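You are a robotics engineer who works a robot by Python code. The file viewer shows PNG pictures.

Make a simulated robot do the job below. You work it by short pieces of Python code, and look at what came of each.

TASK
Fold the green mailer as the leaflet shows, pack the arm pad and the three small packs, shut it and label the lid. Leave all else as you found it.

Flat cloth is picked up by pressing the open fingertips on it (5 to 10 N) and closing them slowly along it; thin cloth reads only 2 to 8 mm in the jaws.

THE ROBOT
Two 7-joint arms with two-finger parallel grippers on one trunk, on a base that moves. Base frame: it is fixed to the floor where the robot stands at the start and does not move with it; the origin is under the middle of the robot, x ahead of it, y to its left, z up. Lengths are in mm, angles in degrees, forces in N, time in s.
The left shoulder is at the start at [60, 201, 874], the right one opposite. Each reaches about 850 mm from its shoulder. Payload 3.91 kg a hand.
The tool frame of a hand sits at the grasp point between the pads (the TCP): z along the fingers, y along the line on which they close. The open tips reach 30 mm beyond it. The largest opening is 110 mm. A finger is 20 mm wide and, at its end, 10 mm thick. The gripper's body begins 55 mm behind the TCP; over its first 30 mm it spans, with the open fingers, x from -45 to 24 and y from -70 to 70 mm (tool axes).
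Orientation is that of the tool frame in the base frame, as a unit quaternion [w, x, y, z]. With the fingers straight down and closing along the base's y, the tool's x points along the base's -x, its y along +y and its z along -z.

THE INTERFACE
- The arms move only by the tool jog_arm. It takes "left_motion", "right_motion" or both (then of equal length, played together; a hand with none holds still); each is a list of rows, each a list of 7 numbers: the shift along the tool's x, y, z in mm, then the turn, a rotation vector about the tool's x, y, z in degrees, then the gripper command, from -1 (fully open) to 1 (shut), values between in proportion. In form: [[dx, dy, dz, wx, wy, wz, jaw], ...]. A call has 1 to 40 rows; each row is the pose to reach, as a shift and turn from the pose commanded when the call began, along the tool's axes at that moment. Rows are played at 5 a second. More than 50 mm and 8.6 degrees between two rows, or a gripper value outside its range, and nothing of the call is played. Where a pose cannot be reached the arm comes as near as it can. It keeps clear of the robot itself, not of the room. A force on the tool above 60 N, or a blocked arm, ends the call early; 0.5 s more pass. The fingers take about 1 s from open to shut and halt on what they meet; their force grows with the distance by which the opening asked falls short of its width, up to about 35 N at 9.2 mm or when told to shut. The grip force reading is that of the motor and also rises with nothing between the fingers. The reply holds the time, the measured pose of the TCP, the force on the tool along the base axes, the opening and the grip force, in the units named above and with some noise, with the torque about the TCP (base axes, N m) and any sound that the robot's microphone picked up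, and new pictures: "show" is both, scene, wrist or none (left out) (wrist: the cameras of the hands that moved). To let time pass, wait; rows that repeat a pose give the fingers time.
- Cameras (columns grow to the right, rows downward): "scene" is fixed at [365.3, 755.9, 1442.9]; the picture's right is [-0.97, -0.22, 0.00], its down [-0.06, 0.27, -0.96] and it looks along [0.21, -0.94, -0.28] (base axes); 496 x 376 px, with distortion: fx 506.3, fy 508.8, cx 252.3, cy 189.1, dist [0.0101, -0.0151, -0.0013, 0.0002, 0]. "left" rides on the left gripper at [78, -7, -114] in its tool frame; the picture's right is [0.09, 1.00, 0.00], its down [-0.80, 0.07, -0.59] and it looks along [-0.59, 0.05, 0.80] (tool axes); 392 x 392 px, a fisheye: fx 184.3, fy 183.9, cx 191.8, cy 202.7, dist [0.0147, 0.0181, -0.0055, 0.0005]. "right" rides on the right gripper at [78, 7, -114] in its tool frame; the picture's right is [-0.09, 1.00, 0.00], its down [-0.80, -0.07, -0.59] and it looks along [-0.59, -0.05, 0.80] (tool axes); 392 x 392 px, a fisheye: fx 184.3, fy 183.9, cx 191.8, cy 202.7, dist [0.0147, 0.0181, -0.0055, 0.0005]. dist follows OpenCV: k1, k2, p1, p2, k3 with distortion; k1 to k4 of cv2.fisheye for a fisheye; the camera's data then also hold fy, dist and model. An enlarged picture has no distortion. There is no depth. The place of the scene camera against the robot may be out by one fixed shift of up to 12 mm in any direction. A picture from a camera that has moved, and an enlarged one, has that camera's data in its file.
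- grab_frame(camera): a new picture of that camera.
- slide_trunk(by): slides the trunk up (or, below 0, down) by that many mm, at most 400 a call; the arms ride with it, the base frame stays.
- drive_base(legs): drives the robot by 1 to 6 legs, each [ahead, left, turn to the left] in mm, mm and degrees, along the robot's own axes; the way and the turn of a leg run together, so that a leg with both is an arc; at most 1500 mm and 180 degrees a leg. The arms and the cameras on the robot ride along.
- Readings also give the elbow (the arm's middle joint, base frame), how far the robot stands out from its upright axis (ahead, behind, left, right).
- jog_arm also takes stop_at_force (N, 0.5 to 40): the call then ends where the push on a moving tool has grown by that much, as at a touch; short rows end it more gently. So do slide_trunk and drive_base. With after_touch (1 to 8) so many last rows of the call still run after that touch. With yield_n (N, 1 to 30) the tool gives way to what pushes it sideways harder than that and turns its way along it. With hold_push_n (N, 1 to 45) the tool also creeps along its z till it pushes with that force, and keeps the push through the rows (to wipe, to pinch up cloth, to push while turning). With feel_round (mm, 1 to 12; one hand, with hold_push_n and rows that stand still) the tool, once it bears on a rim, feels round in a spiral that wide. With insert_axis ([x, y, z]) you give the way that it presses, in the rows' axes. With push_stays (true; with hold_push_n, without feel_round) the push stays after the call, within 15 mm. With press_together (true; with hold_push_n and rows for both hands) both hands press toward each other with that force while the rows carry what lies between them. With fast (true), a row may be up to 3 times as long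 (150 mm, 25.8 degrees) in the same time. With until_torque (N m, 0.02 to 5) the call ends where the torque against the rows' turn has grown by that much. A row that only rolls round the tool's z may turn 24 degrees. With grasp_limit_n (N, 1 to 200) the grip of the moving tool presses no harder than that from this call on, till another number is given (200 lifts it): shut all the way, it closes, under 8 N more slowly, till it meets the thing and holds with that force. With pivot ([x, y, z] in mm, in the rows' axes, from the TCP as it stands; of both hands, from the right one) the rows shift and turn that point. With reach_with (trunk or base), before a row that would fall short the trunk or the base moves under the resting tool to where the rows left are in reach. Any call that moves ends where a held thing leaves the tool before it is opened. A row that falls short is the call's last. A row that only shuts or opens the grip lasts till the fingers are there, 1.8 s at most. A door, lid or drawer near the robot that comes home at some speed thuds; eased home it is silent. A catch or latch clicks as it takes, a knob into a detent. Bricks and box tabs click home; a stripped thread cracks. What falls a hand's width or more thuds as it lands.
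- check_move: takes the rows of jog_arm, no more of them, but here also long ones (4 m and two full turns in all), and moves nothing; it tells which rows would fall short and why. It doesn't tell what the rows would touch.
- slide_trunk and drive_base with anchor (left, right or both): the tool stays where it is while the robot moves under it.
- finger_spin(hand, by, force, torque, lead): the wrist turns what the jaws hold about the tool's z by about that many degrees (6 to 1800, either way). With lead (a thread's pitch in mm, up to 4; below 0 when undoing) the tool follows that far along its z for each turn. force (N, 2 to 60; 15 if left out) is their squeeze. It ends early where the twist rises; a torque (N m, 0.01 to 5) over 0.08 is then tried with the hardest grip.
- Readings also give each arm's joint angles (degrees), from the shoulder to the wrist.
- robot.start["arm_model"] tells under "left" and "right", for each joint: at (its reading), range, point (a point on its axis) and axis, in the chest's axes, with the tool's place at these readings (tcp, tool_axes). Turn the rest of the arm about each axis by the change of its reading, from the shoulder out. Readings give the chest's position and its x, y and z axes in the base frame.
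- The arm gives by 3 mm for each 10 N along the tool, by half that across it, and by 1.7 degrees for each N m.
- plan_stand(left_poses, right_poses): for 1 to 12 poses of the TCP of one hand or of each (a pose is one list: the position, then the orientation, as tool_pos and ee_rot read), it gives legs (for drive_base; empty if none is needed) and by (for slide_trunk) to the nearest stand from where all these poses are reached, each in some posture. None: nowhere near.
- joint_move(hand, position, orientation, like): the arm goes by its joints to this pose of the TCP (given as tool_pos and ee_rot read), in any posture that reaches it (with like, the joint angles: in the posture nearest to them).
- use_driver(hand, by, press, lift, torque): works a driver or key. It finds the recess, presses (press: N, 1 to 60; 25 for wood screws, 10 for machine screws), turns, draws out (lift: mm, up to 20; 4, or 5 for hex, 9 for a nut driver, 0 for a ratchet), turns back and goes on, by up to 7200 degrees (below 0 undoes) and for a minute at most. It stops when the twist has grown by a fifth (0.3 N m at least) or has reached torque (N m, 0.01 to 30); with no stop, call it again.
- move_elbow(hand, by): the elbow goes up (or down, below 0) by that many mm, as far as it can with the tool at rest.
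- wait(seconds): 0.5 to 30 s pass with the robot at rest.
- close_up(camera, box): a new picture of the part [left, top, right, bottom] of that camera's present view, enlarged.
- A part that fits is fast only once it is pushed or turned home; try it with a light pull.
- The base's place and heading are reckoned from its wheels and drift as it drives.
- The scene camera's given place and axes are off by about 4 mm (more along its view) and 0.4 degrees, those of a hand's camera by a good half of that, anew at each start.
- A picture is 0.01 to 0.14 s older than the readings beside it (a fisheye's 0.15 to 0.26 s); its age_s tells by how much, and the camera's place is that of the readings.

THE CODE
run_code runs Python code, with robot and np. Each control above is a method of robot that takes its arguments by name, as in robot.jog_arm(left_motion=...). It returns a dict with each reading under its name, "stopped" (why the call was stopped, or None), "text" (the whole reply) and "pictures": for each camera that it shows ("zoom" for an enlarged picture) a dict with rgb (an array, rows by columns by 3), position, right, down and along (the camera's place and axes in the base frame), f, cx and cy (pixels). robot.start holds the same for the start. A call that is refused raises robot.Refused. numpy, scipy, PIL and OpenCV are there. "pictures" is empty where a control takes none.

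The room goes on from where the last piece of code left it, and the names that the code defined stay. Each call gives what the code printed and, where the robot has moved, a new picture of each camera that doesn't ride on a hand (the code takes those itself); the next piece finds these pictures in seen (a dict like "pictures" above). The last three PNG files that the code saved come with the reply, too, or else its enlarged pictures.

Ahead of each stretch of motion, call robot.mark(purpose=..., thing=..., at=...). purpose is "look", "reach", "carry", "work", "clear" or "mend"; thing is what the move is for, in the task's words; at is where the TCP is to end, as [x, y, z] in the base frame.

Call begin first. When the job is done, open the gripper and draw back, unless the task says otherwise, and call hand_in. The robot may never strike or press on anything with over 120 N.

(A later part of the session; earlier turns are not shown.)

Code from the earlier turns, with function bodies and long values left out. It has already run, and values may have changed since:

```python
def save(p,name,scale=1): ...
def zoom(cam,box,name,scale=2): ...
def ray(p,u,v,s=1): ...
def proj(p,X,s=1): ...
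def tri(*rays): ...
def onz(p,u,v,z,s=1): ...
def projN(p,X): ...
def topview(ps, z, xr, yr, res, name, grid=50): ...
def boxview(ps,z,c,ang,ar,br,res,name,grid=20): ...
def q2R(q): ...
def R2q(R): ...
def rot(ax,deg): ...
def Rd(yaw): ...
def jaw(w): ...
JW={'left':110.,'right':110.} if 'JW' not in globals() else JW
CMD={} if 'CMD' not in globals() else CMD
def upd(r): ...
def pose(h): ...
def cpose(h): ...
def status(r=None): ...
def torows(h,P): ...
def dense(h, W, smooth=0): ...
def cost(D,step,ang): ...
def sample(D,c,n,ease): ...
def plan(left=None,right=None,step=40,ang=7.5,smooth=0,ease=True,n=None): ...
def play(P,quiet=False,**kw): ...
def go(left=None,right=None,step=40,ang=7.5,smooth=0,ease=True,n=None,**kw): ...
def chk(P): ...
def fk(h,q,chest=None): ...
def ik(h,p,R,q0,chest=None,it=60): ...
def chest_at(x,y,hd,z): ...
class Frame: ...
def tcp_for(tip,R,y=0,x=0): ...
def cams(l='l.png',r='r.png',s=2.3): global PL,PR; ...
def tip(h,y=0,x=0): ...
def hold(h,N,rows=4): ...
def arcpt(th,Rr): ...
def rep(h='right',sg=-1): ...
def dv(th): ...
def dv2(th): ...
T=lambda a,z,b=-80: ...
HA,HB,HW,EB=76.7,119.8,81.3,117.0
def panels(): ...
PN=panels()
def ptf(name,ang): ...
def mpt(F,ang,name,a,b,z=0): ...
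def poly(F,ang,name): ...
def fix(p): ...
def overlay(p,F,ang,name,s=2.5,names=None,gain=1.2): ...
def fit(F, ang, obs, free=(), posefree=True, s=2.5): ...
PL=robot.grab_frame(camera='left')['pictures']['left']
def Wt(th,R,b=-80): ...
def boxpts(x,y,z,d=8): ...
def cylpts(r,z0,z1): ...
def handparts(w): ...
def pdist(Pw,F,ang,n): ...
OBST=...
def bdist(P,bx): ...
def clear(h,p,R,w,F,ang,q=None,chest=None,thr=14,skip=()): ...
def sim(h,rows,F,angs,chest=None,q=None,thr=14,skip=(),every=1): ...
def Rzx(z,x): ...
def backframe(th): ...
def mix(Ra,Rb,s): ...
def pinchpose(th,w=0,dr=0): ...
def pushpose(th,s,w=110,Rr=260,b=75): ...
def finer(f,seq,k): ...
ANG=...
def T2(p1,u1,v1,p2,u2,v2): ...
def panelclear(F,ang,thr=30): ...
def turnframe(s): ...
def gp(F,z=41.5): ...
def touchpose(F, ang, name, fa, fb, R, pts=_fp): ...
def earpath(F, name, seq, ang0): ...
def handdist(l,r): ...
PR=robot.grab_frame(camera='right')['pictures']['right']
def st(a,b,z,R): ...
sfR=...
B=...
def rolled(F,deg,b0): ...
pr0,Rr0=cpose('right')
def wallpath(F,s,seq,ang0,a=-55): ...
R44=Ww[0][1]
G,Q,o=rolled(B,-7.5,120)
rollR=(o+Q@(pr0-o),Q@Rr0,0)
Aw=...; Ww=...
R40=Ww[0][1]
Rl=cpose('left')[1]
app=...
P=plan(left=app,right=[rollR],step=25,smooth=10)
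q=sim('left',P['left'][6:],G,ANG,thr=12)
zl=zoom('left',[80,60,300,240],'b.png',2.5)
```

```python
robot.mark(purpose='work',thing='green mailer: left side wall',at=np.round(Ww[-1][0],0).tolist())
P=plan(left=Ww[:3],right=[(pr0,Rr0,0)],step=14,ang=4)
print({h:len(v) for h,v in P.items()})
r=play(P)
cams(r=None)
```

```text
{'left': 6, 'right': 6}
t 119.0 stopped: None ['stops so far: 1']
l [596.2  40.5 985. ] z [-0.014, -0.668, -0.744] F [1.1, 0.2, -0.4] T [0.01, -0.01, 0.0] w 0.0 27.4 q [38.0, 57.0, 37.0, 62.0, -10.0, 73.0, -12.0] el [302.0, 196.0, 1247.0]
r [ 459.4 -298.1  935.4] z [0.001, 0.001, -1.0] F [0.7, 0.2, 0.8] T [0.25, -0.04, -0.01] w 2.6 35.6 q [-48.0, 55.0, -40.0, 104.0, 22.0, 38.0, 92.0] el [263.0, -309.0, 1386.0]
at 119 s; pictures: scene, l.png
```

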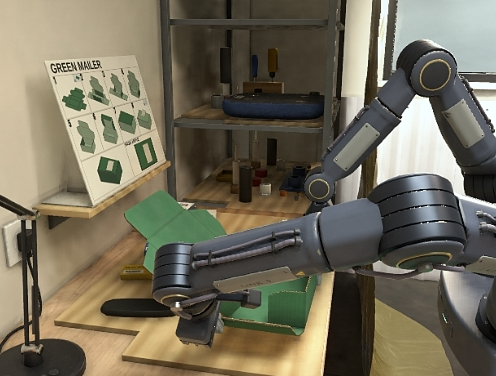

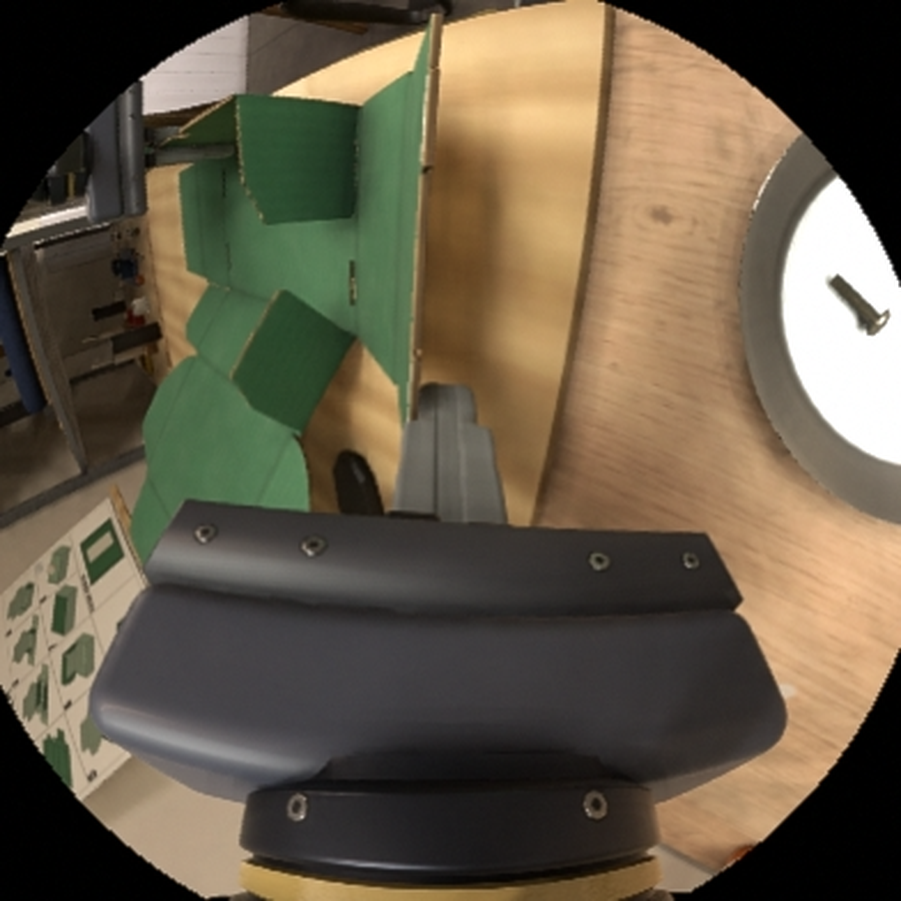

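```python
P=plan(left=Ww[3:],step=22,ang=5)
print({h:len(v) for h,v in P.items()})
r=play(P)
cams()
```

```text
{'left': 8}
t 121.0 stopped: None ['stops so far: 1']
l [ 591.9  -71.4 1061.9] z [-0.015, -0.468, -0.884] F [0.3, 0.7, 0.1] T [0.04, 0.01, 0.0] w 0.0 27.3 q [20.0, 46.0, 33.0, 71.0, -17.0, 68.0, 10.0] el [311.0, 126.0, 1327.0]
r [ 459.5 -298.5  935.2] z [-0.001, -0.004, -1.0] F [-0.7, -1.8, -0.1] T [0.04, -0.06, -0.03] w 2.6 35.2 q [-48.0, 55.0, -40.0, 104.0, 21.0, 38.0, 92.0] el [260.0, -307.0, 1386.0]
at 121 s; pictures: scene, l.png, r.png
```

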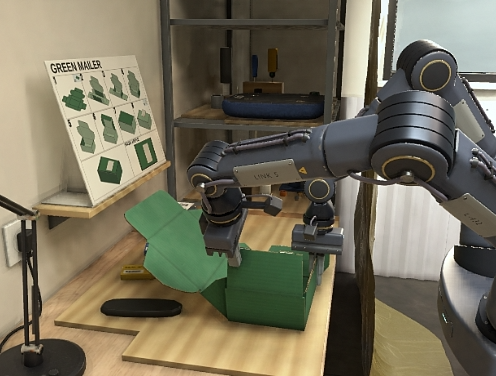

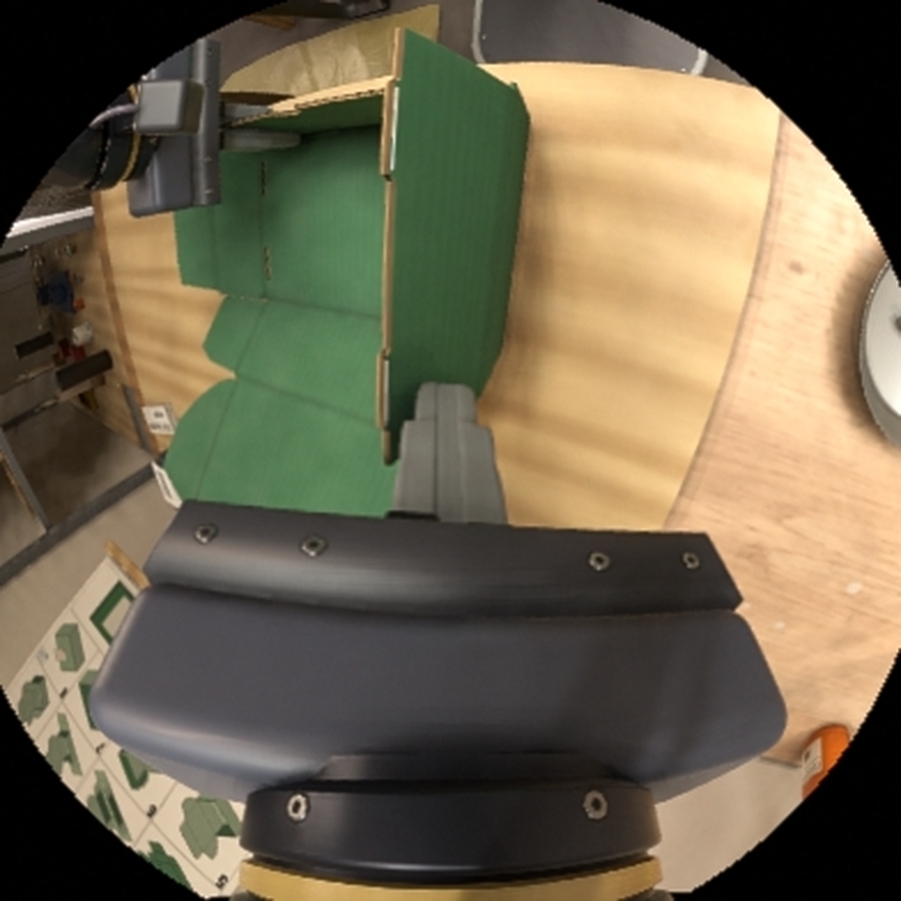

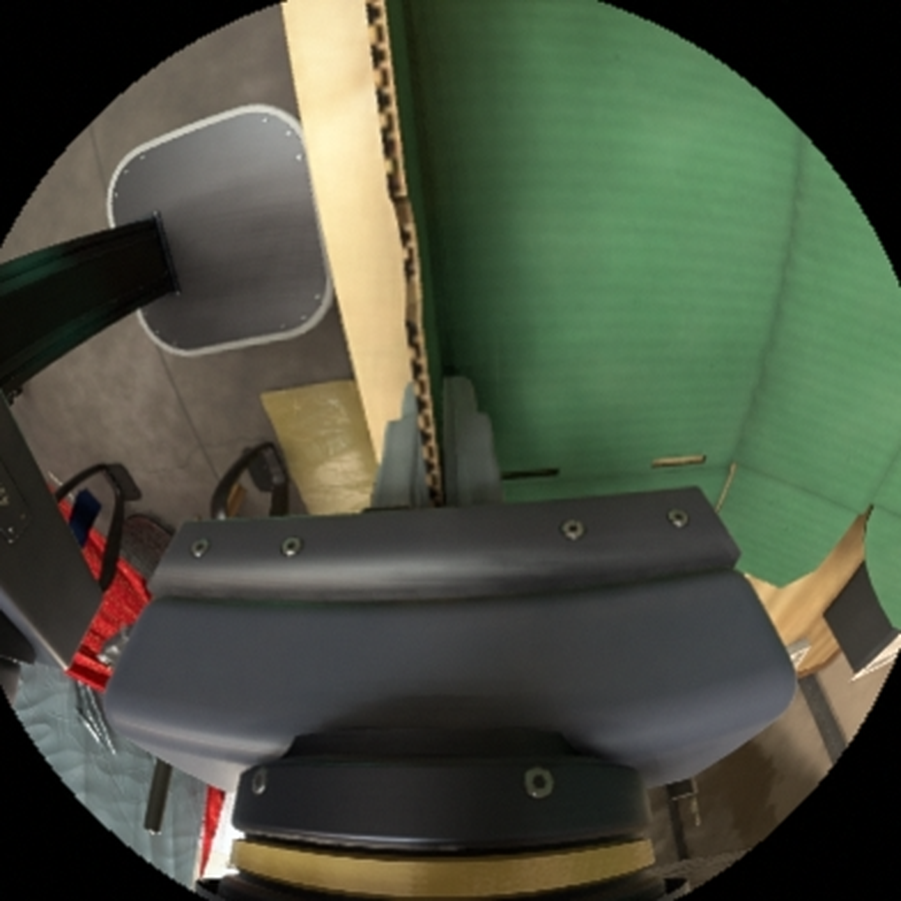

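```python
ANG['outR']=86
overlay(PL,B,ANG,'ol.png'); overlay(PR,B,ANG,'or.png')
p=zoom('scene',[110,180,350,360],'s.png',2.5); overlay(fix(p),B,ANG,'os.png')
for n in ['sf','sb','Wl','Wrt','WfR','RGL']:
    v=globals().get(n); 
    if n in('sf','sb','RGL'): print(n,v)
    elif v is not None: print(n,[(np.round(B.inv(w[0]+30*w[1][:,2]),0).tolist(),w[2]) for w in v])
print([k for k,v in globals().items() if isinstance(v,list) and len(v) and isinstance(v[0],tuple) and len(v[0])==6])
```

```text
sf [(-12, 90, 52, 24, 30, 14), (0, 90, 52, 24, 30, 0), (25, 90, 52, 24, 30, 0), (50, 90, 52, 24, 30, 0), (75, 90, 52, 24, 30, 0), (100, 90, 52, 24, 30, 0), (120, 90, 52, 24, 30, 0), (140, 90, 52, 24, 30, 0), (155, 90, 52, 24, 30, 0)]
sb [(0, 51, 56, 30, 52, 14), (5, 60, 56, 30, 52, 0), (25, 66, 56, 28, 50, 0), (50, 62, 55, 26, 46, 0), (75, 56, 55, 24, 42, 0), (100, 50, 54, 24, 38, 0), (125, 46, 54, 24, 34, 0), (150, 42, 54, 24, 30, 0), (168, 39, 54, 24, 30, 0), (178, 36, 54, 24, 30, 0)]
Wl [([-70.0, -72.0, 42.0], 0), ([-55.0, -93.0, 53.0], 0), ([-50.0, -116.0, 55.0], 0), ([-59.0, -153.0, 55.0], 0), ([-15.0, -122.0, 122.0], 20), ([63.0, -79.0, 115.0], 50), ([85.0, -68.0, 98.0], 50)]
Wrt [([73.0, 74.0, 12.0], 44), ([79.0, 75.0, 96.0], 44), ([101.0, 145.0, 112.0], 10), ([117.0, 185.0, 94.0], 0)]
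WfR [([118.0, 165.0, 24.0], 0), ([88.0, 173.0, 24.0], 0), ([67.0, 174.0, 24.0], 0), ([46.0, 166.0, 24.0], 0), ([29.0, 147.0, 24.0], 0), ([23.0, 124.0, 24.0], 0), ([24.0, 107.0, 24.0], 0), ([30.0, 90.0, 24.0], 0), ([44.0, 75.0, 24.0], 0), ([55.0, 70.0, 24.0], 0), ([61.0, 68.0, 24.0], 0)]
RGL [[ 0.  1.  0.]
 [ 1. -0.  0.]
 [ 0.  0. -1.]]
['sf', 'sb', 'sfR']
at 121 s; pictures: or.png, s.png, os.png
```

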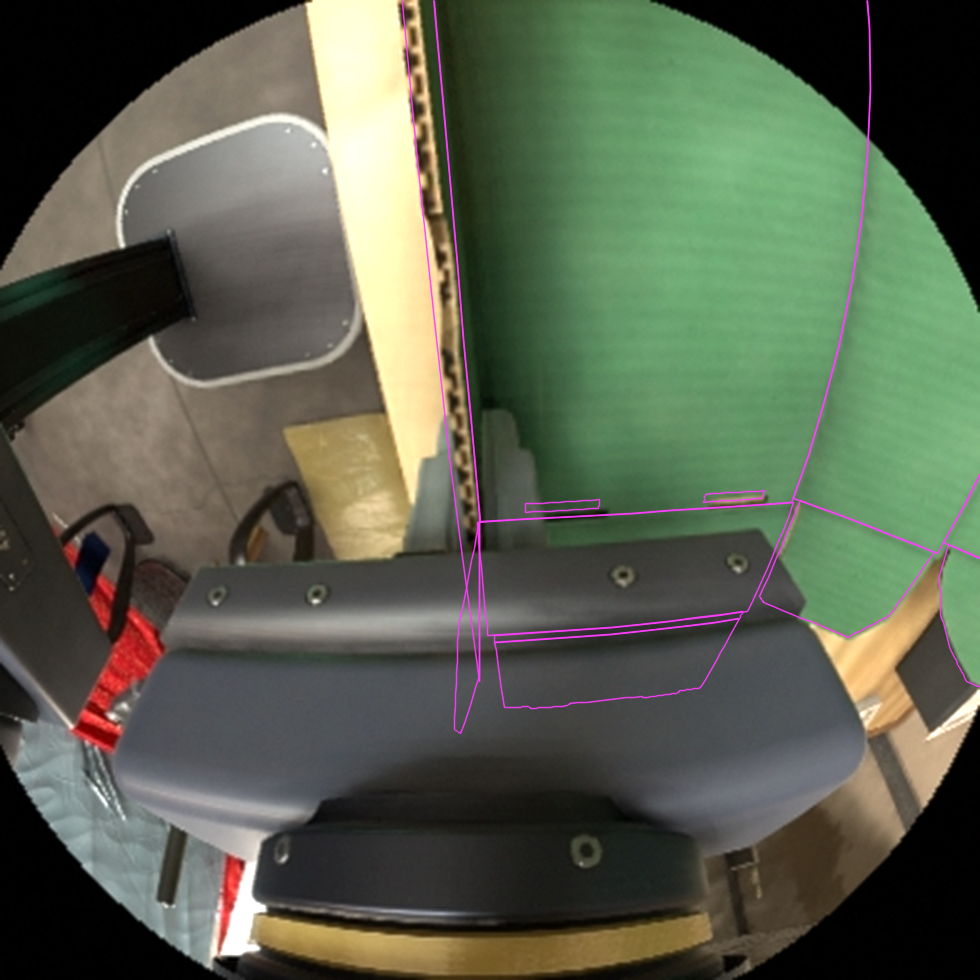

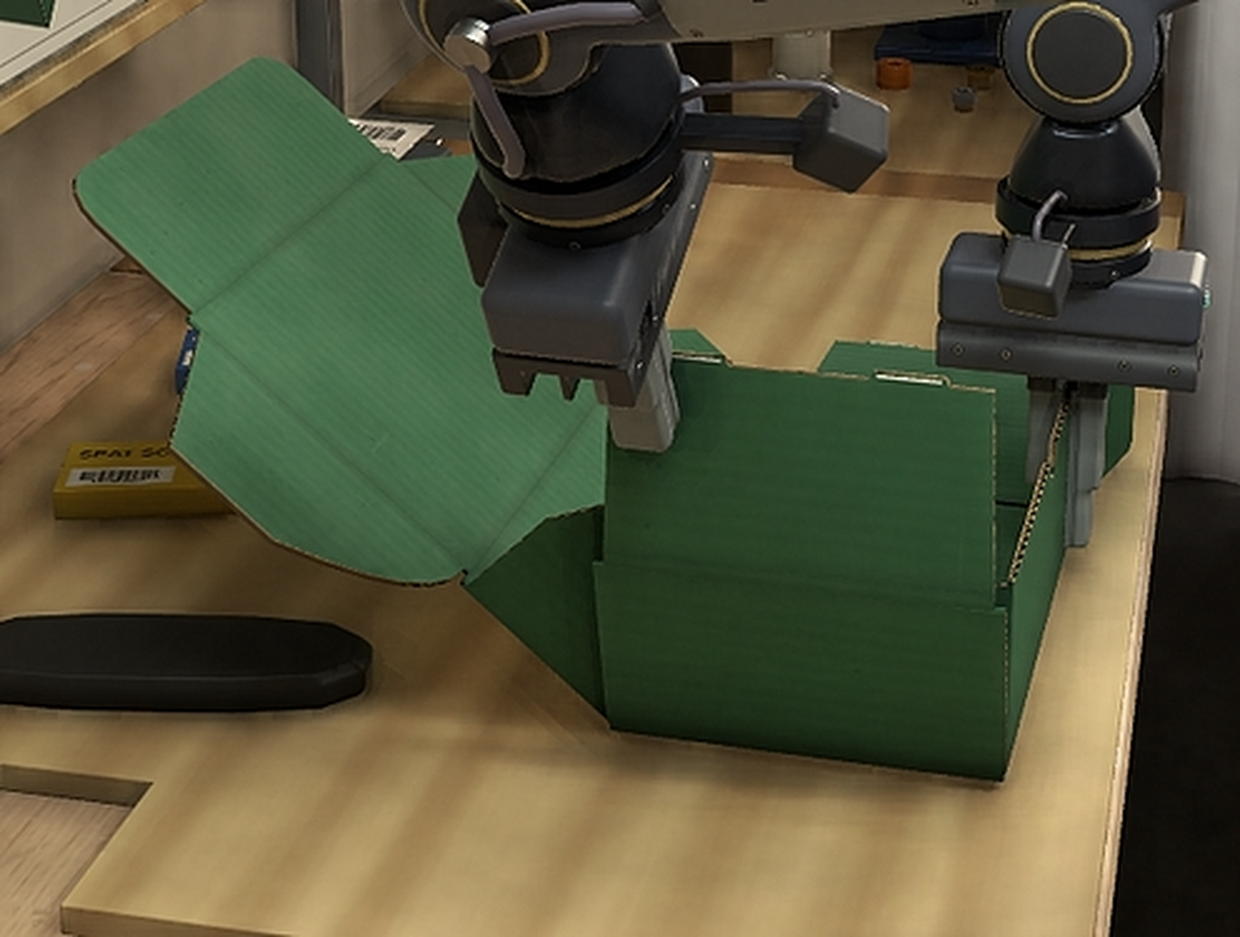

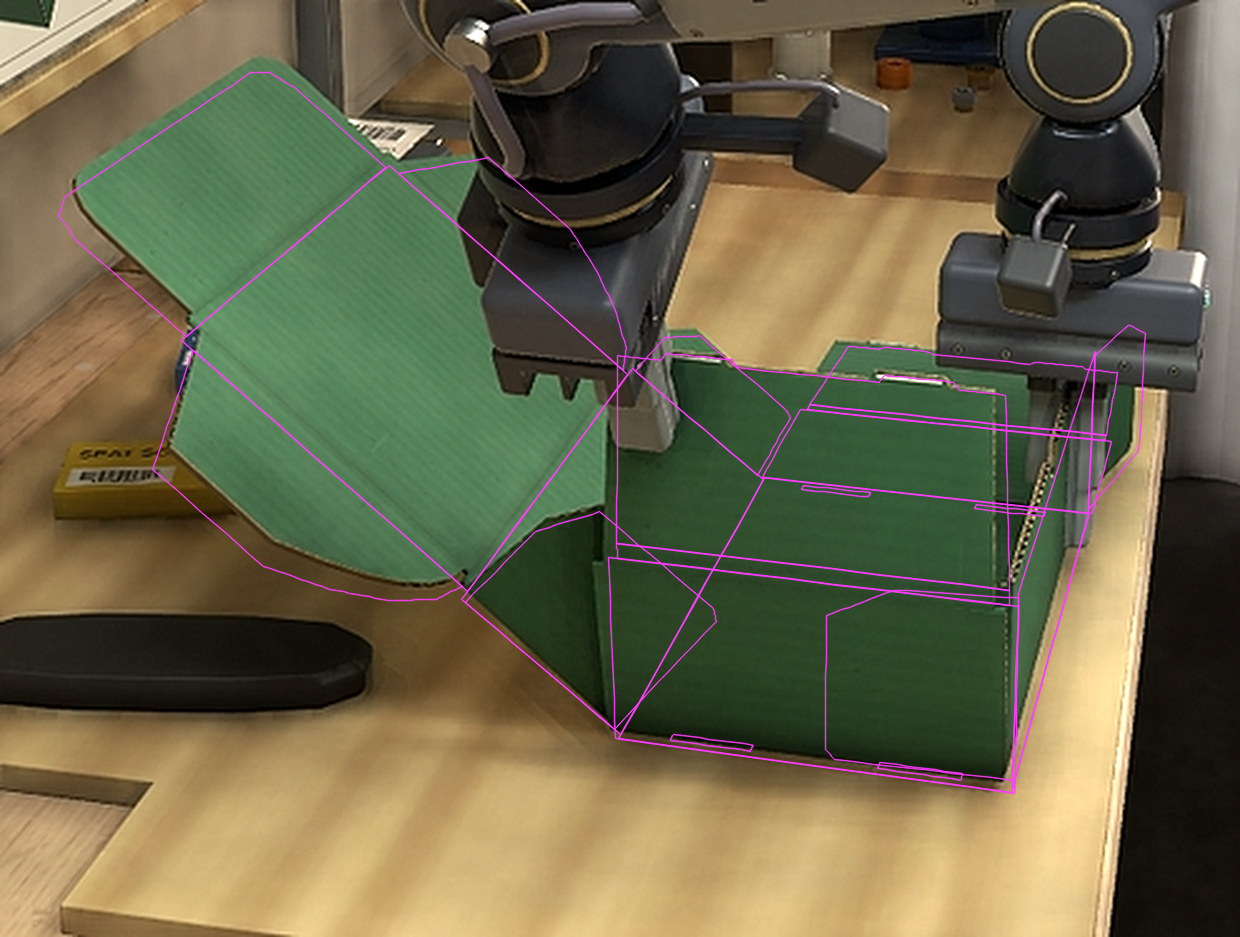

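```python
for w in Ww: print(np.round(B.inv(w[0]+30*w[1][:,2]),1))
Wb,Ab=wallpath(B,-1,[(72,268,31,0),(58,272,33,0),(46,277,32,0)],ANG,a=-55)
for w in Wb: print('b',np.round(B.inv(w[0]+30*w[1][:,2]),1))
A2=dict(ANG); A2['outR']=44; A2['front']=81
print('wall tip',np.round(B.inv(mpt(B,A2,'inR',-55,-289)),1))
RGL=Rd(B.ang+90)
R0=Wb[-1][1]
tb=B.inv(Wb[-1][0]+30*R0[:,2])
Wl=[(tcp_for(B(tb[0]+4,tb[1]-14,tb[2]+22),R0),mix(R0,RGL,0.05),0),
    (tcp_for(B(-30,-232,155),mix(R0,RGL,0.3)),mix(R0,RGL,0.3),10),
    (tcp_for(B(35,-150,140),mix(R0,RGL,0.7)),mix(R0,RGL,0.7),36),
    (tcp_for(B(82,-78,110),RGL),RGL,50),
    (tcp_for(B(84,-72,92),RGL),RGL,50)]
print(sfR)
WfR,AfR=earpath(B,'earfL',sfR,dict(A2,front=90))
Rr=Rr0; Re=WfR[0][1]
Wrt=[(pr0+B.a*3,Rr0,40),(tcp_for(B(82,72,98),Rr0),Rr0,40),
     (tcp_for(B(103,140,114),mix(Rr0,Re,0.6)),mix(Rr0,Re,0.6),10),(tcp_for(B(122,178,96),Re),Re,0)]
P=plan(left=Wl,right=Wrt,step=35,ang=7.5,smooth=8)
print({h:len(v) for h,v in P.items()})
sim('left',P['left'],B,A2,every=2)
sim('right',P['right'],B,A2,every=2)
print([handdist(l,r) for l,r in zip(P['left'],P['right'])])
```

```text
[ -55.  -269.7   21.4]
[ -55.  -262.4   42.2]
[ -55.  -249.8   66.3]
[ -55.  -232.4   88.9]
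[ -55.  -208.4  112.3]
[ -55.  -175.3  131.5]
[ -55.  -141.2  141. ]
b [ -55.  -177.1  137.2]
b [ -55.  -211.   122.5]
b [ -55.  -239.8  102.6]
wall tip [ -55.  -241.5  117.5]
[(-13, 90, 52, 24, 30, 14), (0, 90, 52, 24, 30, 0), (25, 90, 52, 24, 30, 0), (50, 90, 52, 24, 30, 0), (75, 90, 52, 24, 30, 0), (100, 90, 52, 24, 30, 0), (120, 90, 52, 24, 30, 0), (140, 90, 53, 24, 30, 0), (160, 90, 54, 24, 32, 0), (171, 90, 54, 24, 34, 0), (177, 90, 54, 24, 34, 0)]
{'left': 18, 'right': 18}
0 [ 592.  -54. 1059.] q [ 22  47  33  71 -16  69   7]  el [ 309.  138. 1321.] []
2 [ 591.   11. 1049.] q [ 29  48  34  67 -16  74  -3]  el [ 299.  165. 1306.] ['f+/inR:11']
4 [ 585.   34. 1055.] q [ 30  48  36  64 -18  79 -13]  el [ 296.  170. 1305.] []
6 [ 574.   19. 1075.] q [ 28  45  37  66 -22  82 -20]  el [ 294.  159. 1319.] []
8 [ 550.  -12. 1073.] q [ 26  43  39  74 -27  79 -26]  el [ 287.  151. 1334.] []
10 [ 525.  -44. 1068.] q [ 23  40  40  83 -31  76 -31]  el [ 282.  141. 1347.] []
12 [ 500.  -78. 1061.] q [ 19  39  42  91 -37  72 -34]  el [ 282.  129. 1357.] []
14 [ 474. -116. 1046.] q [ 14  39  42  98 -43  69 -35]  el [ 288.  112. 1362.] []
16 [ 453. -148. 1029.] q [  9  41  42 103 -49  66 -34]  el [ 300.   92. 1362.] []
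17 [ 451. -152. 1017.] q [  8  43  41 104 -51  64 -32]  el [ 307.   89. 1357.] []
0 [ 457. -298.  936.] q [-48  55 -40 104  22  38  92]  el [ 266. -304. 1388.] ['f+/base:12', 'f+/front:11', 'f+/table:14', 'f-/base:12', 'f-/front:-1', 'f-/table:14']
2 [ 453. -297.  974.] q [-52  50 -43 104  19  43  94]  el [ 241. -311. 1408.] ['f-/front:7']
4 [ 448. -302. 1024.] q [-56  43 -46 105  15  48  92]  el [ 210. -335. 1433.] []
6 [ 441. -322. 1028.] q [-51  36 -43 111  13  42  77]  el [ 203. -378. 1446.] []
8 [ 434. -342. 1031.] q [-44  29 -38 115  11  38  60]  el [ 197. -424. 1452.] []
10 [ 428. -362. 1035.] q [-34  23 -32 117  12  37  40]  el [ 190. -465. 1453.] []
12 [ 421. -381. 1033.] q [-23  20 -25 118  15  38  18]  el [ 188. -495. 1449.] []
14 [ 414. -398. 1025.] q [-12  20 -20 118  19  41  -5]  el [ 194. -516. 1442.] []
16 [ 409. -412. 1018.] q [ -4  21 -16 117  22  45 -23]  el [ 202. -530. 1434.] []
17 [ 407. -416. 1017.] q [ -2  22 -15 117  22  46 -27]  el [ 204. -533. 1433.] []
[154, 179, 203, 230, 232, 242, 255, 259, 258, 255, 246, 239, 232, 220, 210, 202, 197, 197]
at 121 s; pictures: none, as the robot has not moved
```

```python
def chain(*stages):
    # each stage: dict of plan() kwargs; returns one row list per hand
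    hs=[h for h in('left','right') if any(s.get(h) for s in stages)]
    sC=dict(CMD); sJ=dict(JW); out={h:[] for h in hs}
    cur={h:(cpose(h)[0],cpose(h)[1],JW[h]) for h in hs}
    try:
        for s in stages:
            for h in hs: CMD[h]=(cur[h][0],cur[h][1]); JW[h]=cur[h][2]
            Q=plan(**s); n=max(len(v) for v in Q.values())
            for h in hs:
                v=list(Q.get(h,[])); v+= [v[-1] if v else cur[h]]*(n-len(v)); out[h]+=v; cur[h]=v[-1]
    finally:
        CMD.clear(); CMD.update(sC); JW.update(sJ)
    return out
print(type(CMD['left']),len(CMD['left']))
P=chain(dict(left=Wb,step=26,ease=False),dict(left=Wl,right=Wrt,step=35,ang=7.5,smooth=8))
print({h:len(v) for h,v in P.items()})
for l in P['left'][:10]: print(np.round(B.inv(l[0]+30*l[1][:,2]),0), clear('left',l[0],l[1],l[2],B,A2))
print(chk(P))
```

```text
<class 'tuple'> 2
{'left': 23, 'right': 23}
[ -55. -162.  139.] []
[ -55. -183.  135.] []
[ -55. -202.  126.] []
[ -55. -221.  115.] ['f+/inR:3', 'f-/inR:12']
[ -55. -240.  103.] ['f+/inR:4', 'f-/inR:-1']
[ -52. -248.  115.] ['f+/inR:5', 'f-/inR:1']
[ -47. -251.  129.] ['f+/inR:14', 'f-/inR:14']
[ -42. -245.  137.] []
[ -37. -239.  145.] []
[ -32. -234.  152.] []
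every row is in reach
{'stopped': None, 'text': 'every row is in reach', 'every row is in reach': '', 'pictures': {}}
at 121 s; pictures: scene
```

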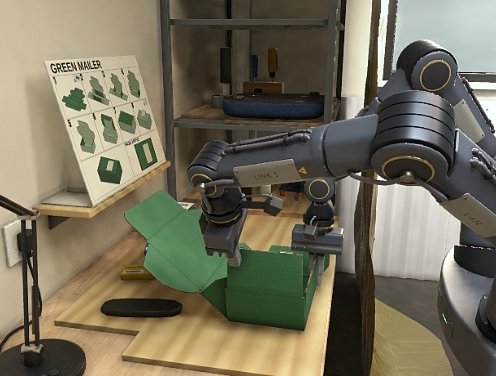

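```python
Wx=[(tcp_for(B(tb[0]+2,tb[1]-17,tb[2]+12),R0),R0,0),(tcp_for(B(tb[0]+6,tb[1]-18,tb[2]+36),mix(R0,RGL,0.08)),mix(R0,RGL,0.08),0)]
robot.mark(purpose='clear',thing='green mailer: left side wall',at=np.round(Wx[-1][0],0).tolist())
P=chain(dict(left=Wb,step=24,ease=False),dict(left=Wx,right=[(pr0+B.a*2,Rr0,40)],n=3,ease=False))
for i in range(-3,0): P['right'][i]=(P['right'][i][0],P['right'][i][1],40)
r=play(P)
robot.mark(purpose='reach',thing='green mailer: front wall and right front ear',at=np.round(Wl[-1][0],0).tolist())
P=plan(left=Wl[1:],right=Wrt[1:],step=35,ang=7.5,smooth=8)
r=play(P)
ANG.update(outR=44,front=81)
cams(None,None); overlay(PL,B,ANG,'ol.png'); overlay(PR,B,ANG,'or.png')
```

```text
t 123.0 stopped: None ['stops so far: 1']
l [ 590.2   45.6 1060.8] z [-0.042, -0.5, -0.865] F [-0.5, 0.1, 0.3] T [0.0, 0.0, -0.01] w 0.0 27.3 q [31.0, 47.0, 34.0, 62.0, -15.0, 80.0, -11.0] el [290.0, 168.0, 1304.0]
r [ 458.2 -298.4  936.6] z [0.001, -0.01, -1.0] F [1.1, 0.2, -0.3] T [-0.02, -0.01, 0.01] w 39.7 0.1 q [-48.0, 55.0, -40.0, 104.0, 21.0, 38.0, 92.0] el [265.0, -303.0, 1390.0]
t 127.9 stopped: None ['stops so far: 1']
l [ 452.4 -154.5 1017.9] z [0.001, -0.001, -1.0] F [0.4, -0.1, 0.8] T [-0.02, -0.02, 0.02] w 50.5 0.1 q [8.0, 42.0, 41.0, 104.0, -50.0, 64.0, -33.0] el [304.0, 89.0, 1357.0]
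r [ 406.7 -416.  1016.2] z [0.011, 0.491, -0.871] F [-0.1, 0.4, -0.2] T [0.01, -0.01, 0.04] w 0.2 26.2 q [-2.0, 22.0, -15.0, 117.0, 21.0, 46.0, -25.0] el [201.0, -535.0, 1434.0]
at 128 s; pictures: scene, ol.png, or.png
```

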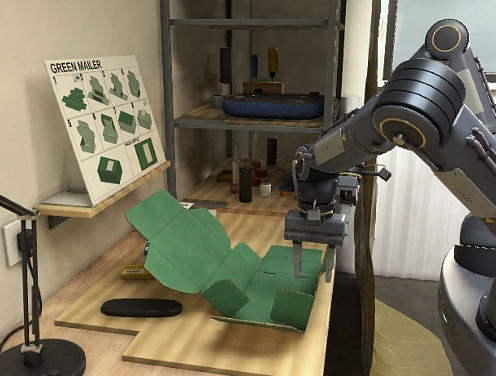

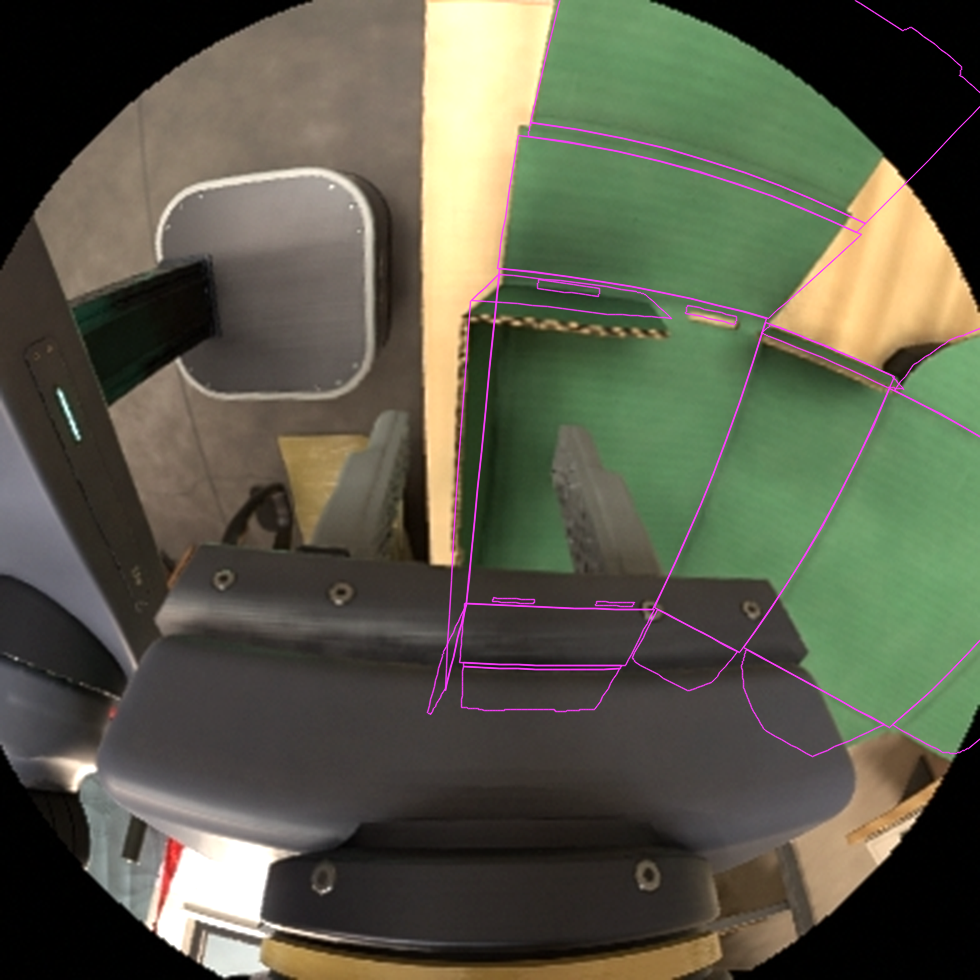

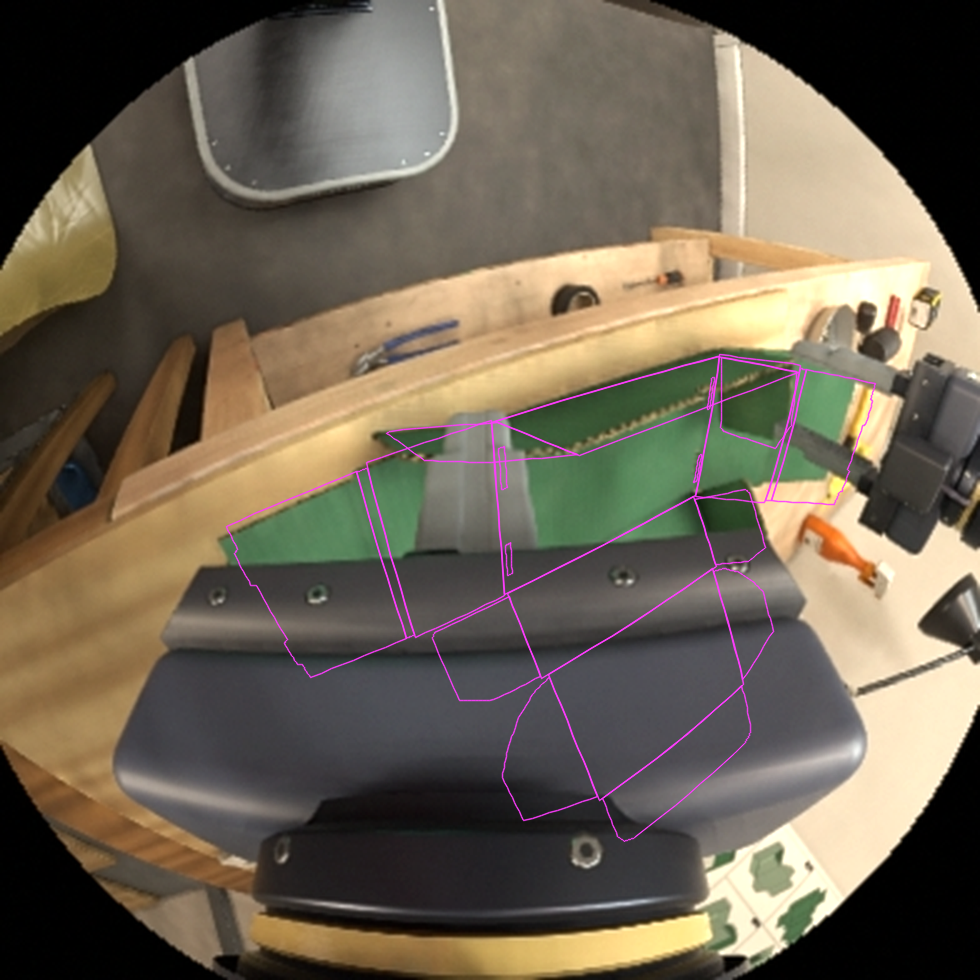

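```python
save(PL,'l.png',2.5); save(PR,'r.png',2.5)
for n in ['base','front','earfR','earfL','outR','inL','back','earbL']:
    print(n,PN[n] if not isinstance(PN[n],dict) else PN[n])
print(HA,EB)
```

```text
base (None, None, [(76.7, 119.8), (76.7, -119.8), (-76.7, -119.8), (-76.7, 119.8)])
front ('base', ((76.7, 0), (0, -1)), [(76.7, 117.0), (158.0, 117.0), (158.0, -117.0), (76.7, -117.0)])
earfR ('front', ((0, -117.0), (-1, 0)), [(80.2, -117.0), (80.2, -185), (84.2, -188.5), (140.7, -188.5), (154.2, -163), (156.2, -117.0)])
earfL ('front', ((0, 117.0), (1, 0)), [(80.2, 117.0), (80.2, 185), (84.2, 188.5), (140.7, 188.5), (154.2, 163), (156.2, 117.0)])
outR ('base', ((0, -119.8), (-1, 0)), [(78, -119.8), (78, -200.5), (-78, -200.5), (-78, -119.8)])
inL ('spineL', ((0, 207), (1, 0)), [(74.5, 207), (71.5, 286), (55, 286), (53, 289), (28, 289), (26, 286), (-26, 286), (-28, 289), (-53, 289), (-55, 286), (-71.5, 286), (-74.5, 207)])
back ('base', ((-76.7, 0), (0, 1)), [(-76.7, 117.0), (-158.0, 117.0), (-158.0, -117.0), (-76.7, -117.0)])
earbL ('back', ((0, 117.0), (1, 0)), [(-80.2, 117.0), (-80.2, 185), (-84.2, 188.5), (-140.7, 188.5), (-154.2, 163), (-156.2, 117.0)])
76.7 117.0
at 128 s; pictures: l.png, r.png
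```

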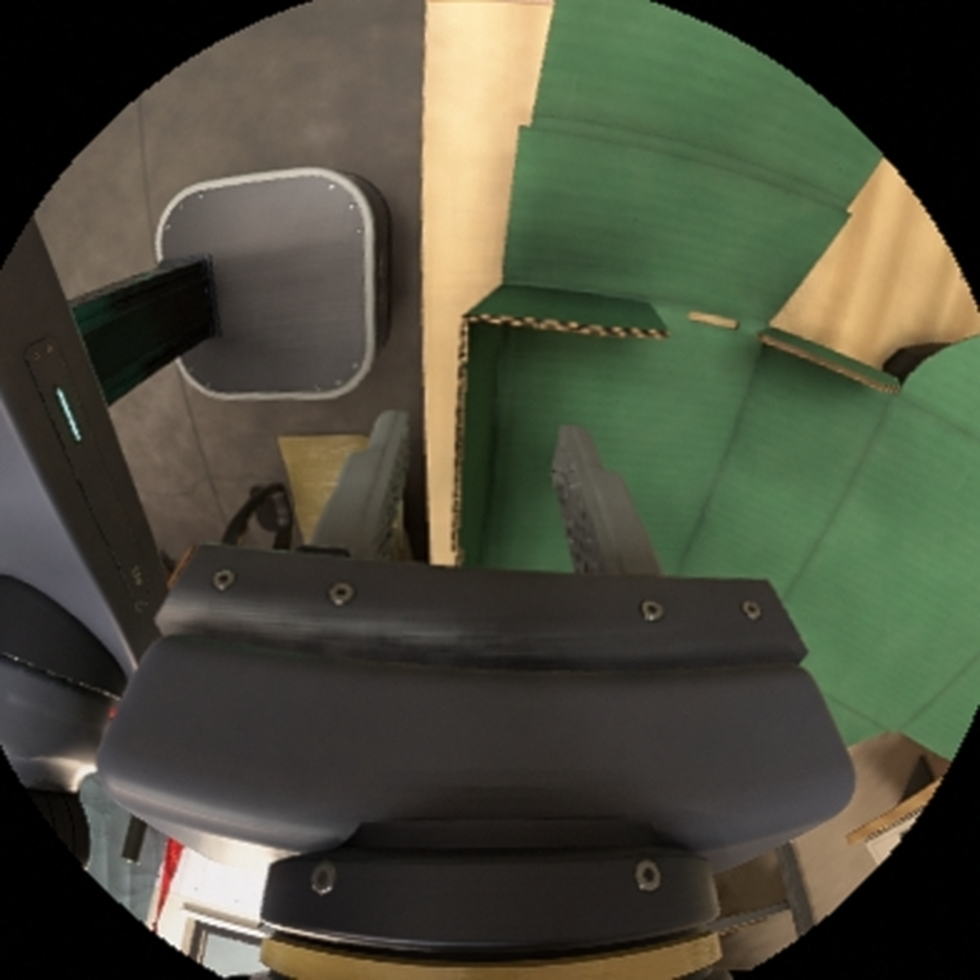

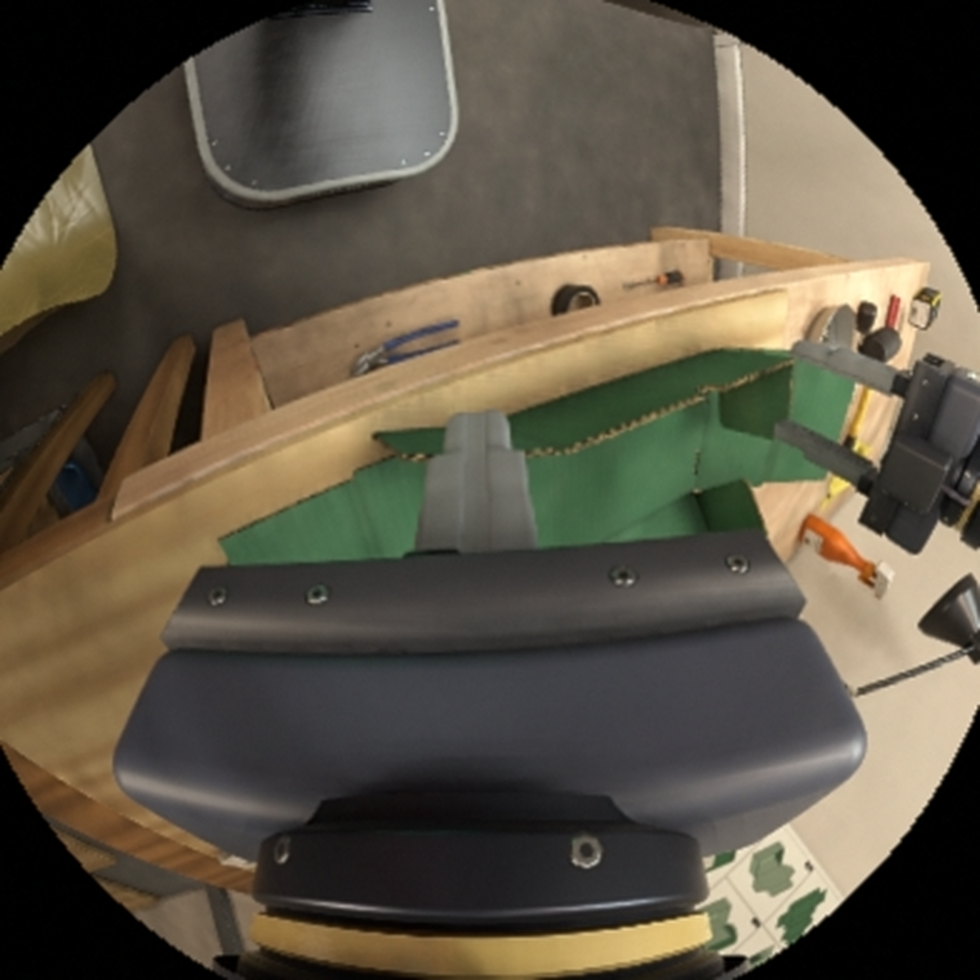

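```python
obs=[(PL,713,320,'base',-40.5,-113.7),(PL,519,126,'outR',78,-203.7),(PL,851,213,'outR',-78,-203.7),(PL,467,319,'front',158,-117),(PL,900,392,'back',-158,-117),(PL,667,335,'earfR',140.7,-188.5),
     (PR,220,540,'inL',71.5,286),(PR,356,471,'outL',78,203.7),(PR,375,435,'earfL',82,187),(PR,697,465,'base',-40.5,-113.7),(PR,793,362,'front',158,-117)]
res=fit(B,ANG,obs,free=('front','outR','back','earfR','earfL'))
print(res if not isinstance(res,tuple) else (res[0].c,res[0].ang,res[1]))
```

```text
fit [ 536.  -230.2  894.6] -180.62 {'front': 77.5, 'outR': 33.6, 'back': 53.9, 'earfR': 89.0, 'earfL': -16.0} res [1.7 1.5 0.8 3.5 4.  2.2 1.4 2.6 2.2 5.  5. ]
(array([ 536. , -230.2,  894.6]), np.float64(-180.6164085249031), {'front': np.float64(77.54630182533312), 'earfL': np.float64(-15.982487955439806), 'earfR': np.float64(88.99981466840957), 'back': np.float64(53.88662734133817), 'lid': 1, 'earbR': np.float64(88.26787470179117), 'outR': np.float64(33.56788707519395)})
at 128 s; pictures: none, as the robot has not moved
```

```python
B=res[0]; ANG=dict(res[1]); ANG['back']=40
RGL=Rd(B.ang+90)
A9=dict(ANG,front=90)
sfR[0]=(-15,90,52,24,30,13)
WfR,AfR=earpath(B,'earfL',sfR,A9)
pl0=tcp_for(B(77.7,-72,8),RGL)
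robot.mark(purpose='reach',thing='green mailer: front wall and right front ear',at=np.round(pl0,0).tolist())
Re=WfR[0][1]
P=chain(dict(left=[(tcp_for(B(83,-72,40),RGL),RGL,44),(tcp_for(B(79,-72,8),RGL),RGL,32)],step=20),
        dict(left=[(pl0,RGL,0)],right=[(tcp_for(B(123,172,60),Re),Re,0),WfR[0]],n=6))
print({h:len(v) for h,v in P.items()})
for i in range(0,len(P['left']),2):
    l=P['left'][i]; rr=P['right'][i]; print(clear('left',*l,B,ANG,thr=8),clear('right',*rr,B,ANG if i<8 else A9,thr=8),handdist(l,rr))
r=play(P)
ANG['front']=90
cams(None,None); overlay(PL,B,ANG,'ol.png'); overlay(PR,B,ANG,'or.png')
```

```text
{'left': 12, 'right': 12}
[] [] 196
[] [] 189
['f-/front:1'] [] 184
['f+/base:8', 'f-/front:-1'] [] 184
['f+/base:8', 'f+/front:7', 'f-/front:-1'] [] 188
['f+/base:8', 'f+/front:2', 'f-/front:-1'] [] 181
t 130.7 stopped: None ['stops so far: 1']
l [ 458.9 -158.4  933.4] z [-0.004, -0.001, -1.0] F [-0.7, 0.2, 1.3] T [0.04, -0.09, 0.01] w 2.4 14.5 q [7.0, 52.0, 34.0, 104.0, -60.0, 55.0, -27.0] el [348.0, 71.0, 1317.0]
r [ 415.3 -403.8  944. ] z [0.007, 0.491, -0.871] F [-0.5, 0.8, 0.2] T [-0.03, 0.02, 0.01] w 0.2 26.7 q [3.0, 34.0, -12.0, 117.0, 28.0, 35.0, -35.0] el [263.0, -538.0, 1395.0]
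at 131 s; pictures: scene, ol.png, or.png
```

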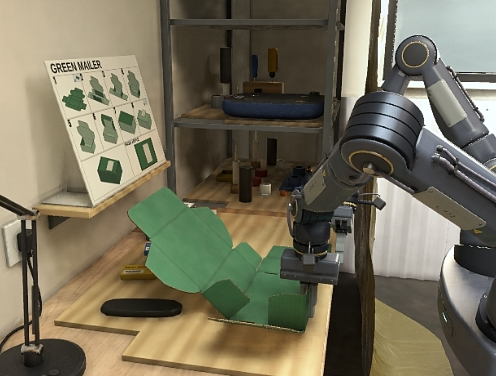

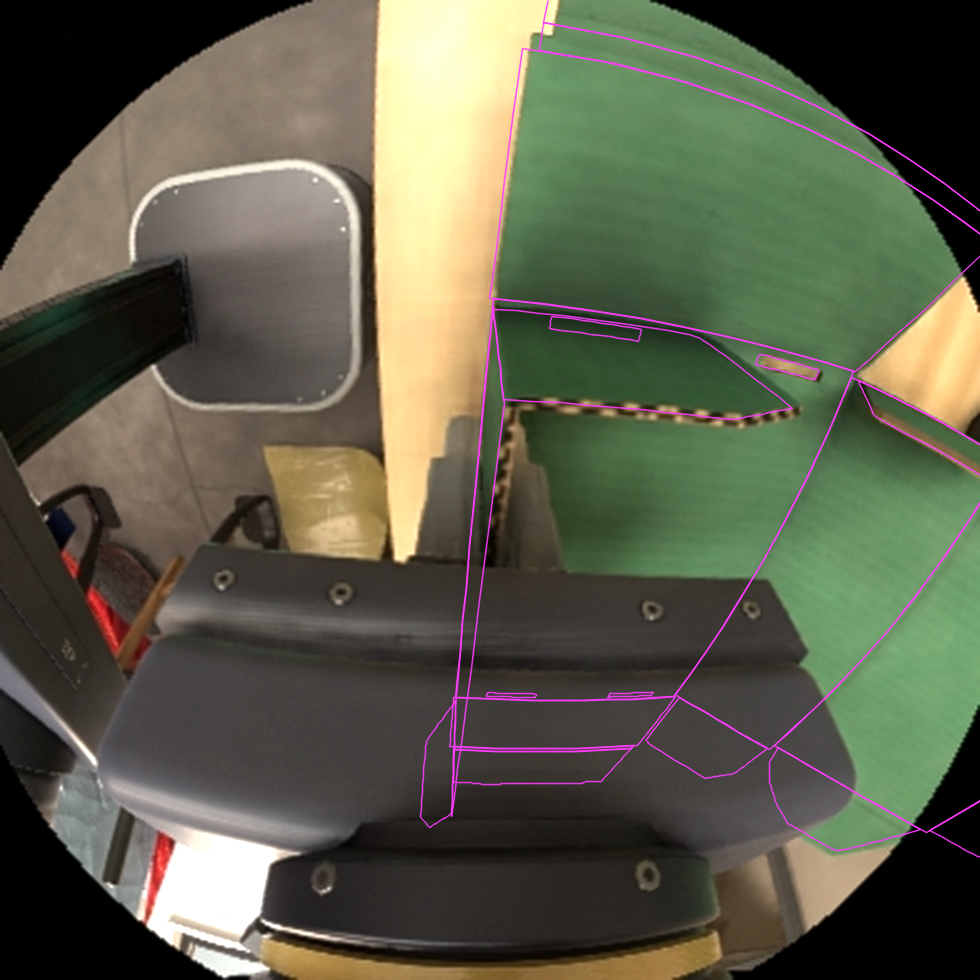

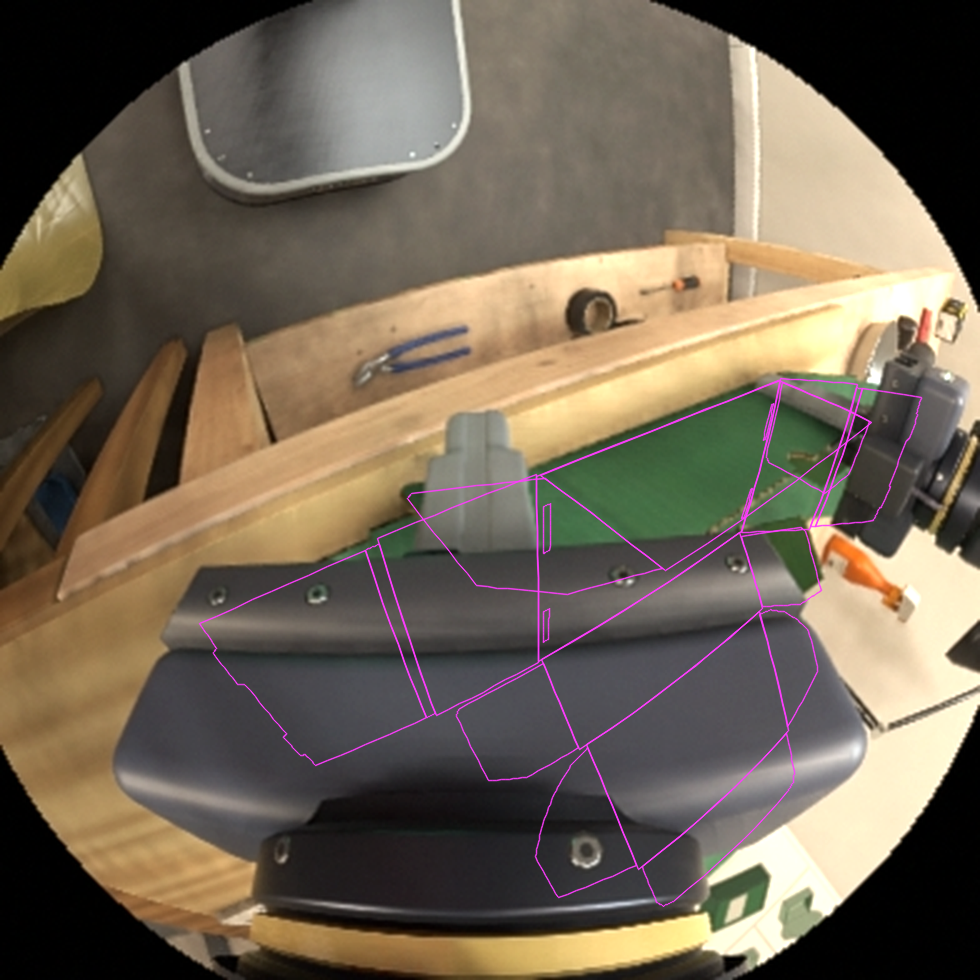

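```python
lh=(cpose('left')[0],cpose('left')[1],2.4)
for w,a in zip(WfR,AfR): print(a['earfL'],np.round(B.inv(w[0]+30*w[1][:,2]),0),clear('right',*w,B,a,thr=8),handdist(lh,w))
A3=dict(ANG,earfL=88)
sbR=[(0,40,56,30,52,14),(5,55,56,30,52,0),(25,64,56,28,50,0),(50,62,55,26,46,0),(75,56,55,24,42,0),(100,50,54,24,38,0),(125,46,54,24,34,0),(150,42,54,24,30,0),(168,39,54,24,30,0),(178,36,54,24,30,0)]
WbR,AbR=earpath(B,'earbL',sbR,A3)
for w,a in zip(WbR,AbR): print(a['earbL'],np.round(B.inv(w[0]+30*w[1][:,2]),0),clear('right',*w,B,a,thr=8),handdist(lh,w))
print(OBST)
```

```text
-15 [120. 159.  24.] [] 179
0 [ 89. 169.  24.] ['f+/earfL:-0', 'f-/earfL:-0'] 188
25 [ 68. 171.  24.] ['f+/earfL:0', 'f-/earfL:4'] 190
50 [ 47. 162.  24.] ['f+/earfL:-0', 'f-/earfL:7'] 182
75 [ 30. 143.  24.] ['f+/earfL:-0'] 163
100 [ 23. 120.  24.] ['f+/earfL:0'] 140
120 [ 24. 104.  24.] ['f+/earfL:-0', 'f-/earfL:7'] 123
140 [31. 86. 24.] ['f+/earfL:0', 'f-/earfL:6'] 106
160 [44. 71. 24.] ['f+/earfL:-0', 'f-/earfL:3'] 94
171 [55. 66. 24.] ['f+/earfL:0', 'f-/earfL:1', 'body/front:8'] 92
177 [61. 64. 24.] ['f+/front:6', 'f+/earfL:0', 'f-/front:6', 'f-/earfL:0', 'body/front:7'] 90
0 [-129.  173.  -16.] ['f+/table:-14', 'f-/table:-22', 'body/table:-7'] 275
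5 [-111.  175.   13.] ['f+/earbL:0', 'f-/table:7'] 258
25 [-81. 175.  29.] ['f+/earbL:-0', 'f-/earbL:6'] 237
50 [-61. 164.  38.] ['f+/earbL:-0', 'f-/earbL:7'] 216
75 [-49. 143.  48.] ['f+/earbL:-0'] 190
100 [-50. 118.  54.] ['f+/earbL:0', 'f-/earbL:7'] 168
125 [-57.  95.  52.] ['f+/earbL:0', 'f-/earbL:5'] 146
150 [-71.  75.  42.] ['f+/earbL:-0', 'f-/earbL:1'] 133
168 [-82.  66.  32.] ['f+/earbL:2', 'f-/earbL:0'] 132
178 [-88.  63.  25.] ['f+/earbL:4', 'f-/back:4', 'f-/earbL:-0'] 133
{'table': ((403, 1050), (-840, 36), (840, 892.4)), 'ledge': ((912, 1050), (-575, -120), (1085, 1450)), 'stand': ((836, 940), (-600, -476), (890, 975)), 'rack': ((435, 1000), (-1500, -835), (0, 2000)), 'sheet': ((325, 365), (-1700, -675), (0, 2000)), 'pad': ((720, 900), (-172, -80), (892, 922)), 'yellow': ((835, 930), (-325, -238), (892, 915)), 'blue': ((865, 935), (-455, -385), (892, 915)), 'white': ((806, 880), (-740, -635), (892, 915)), 'robot': ((-200, 205), (-480, 20), (700, 1000)), 'bowl': ((440, 572), (108, 250), (880, 925)), 'table2': ((400, 1050), (36, 700), (840, 884))}
at 131 s; pictures: none, as the robot has not moved
```

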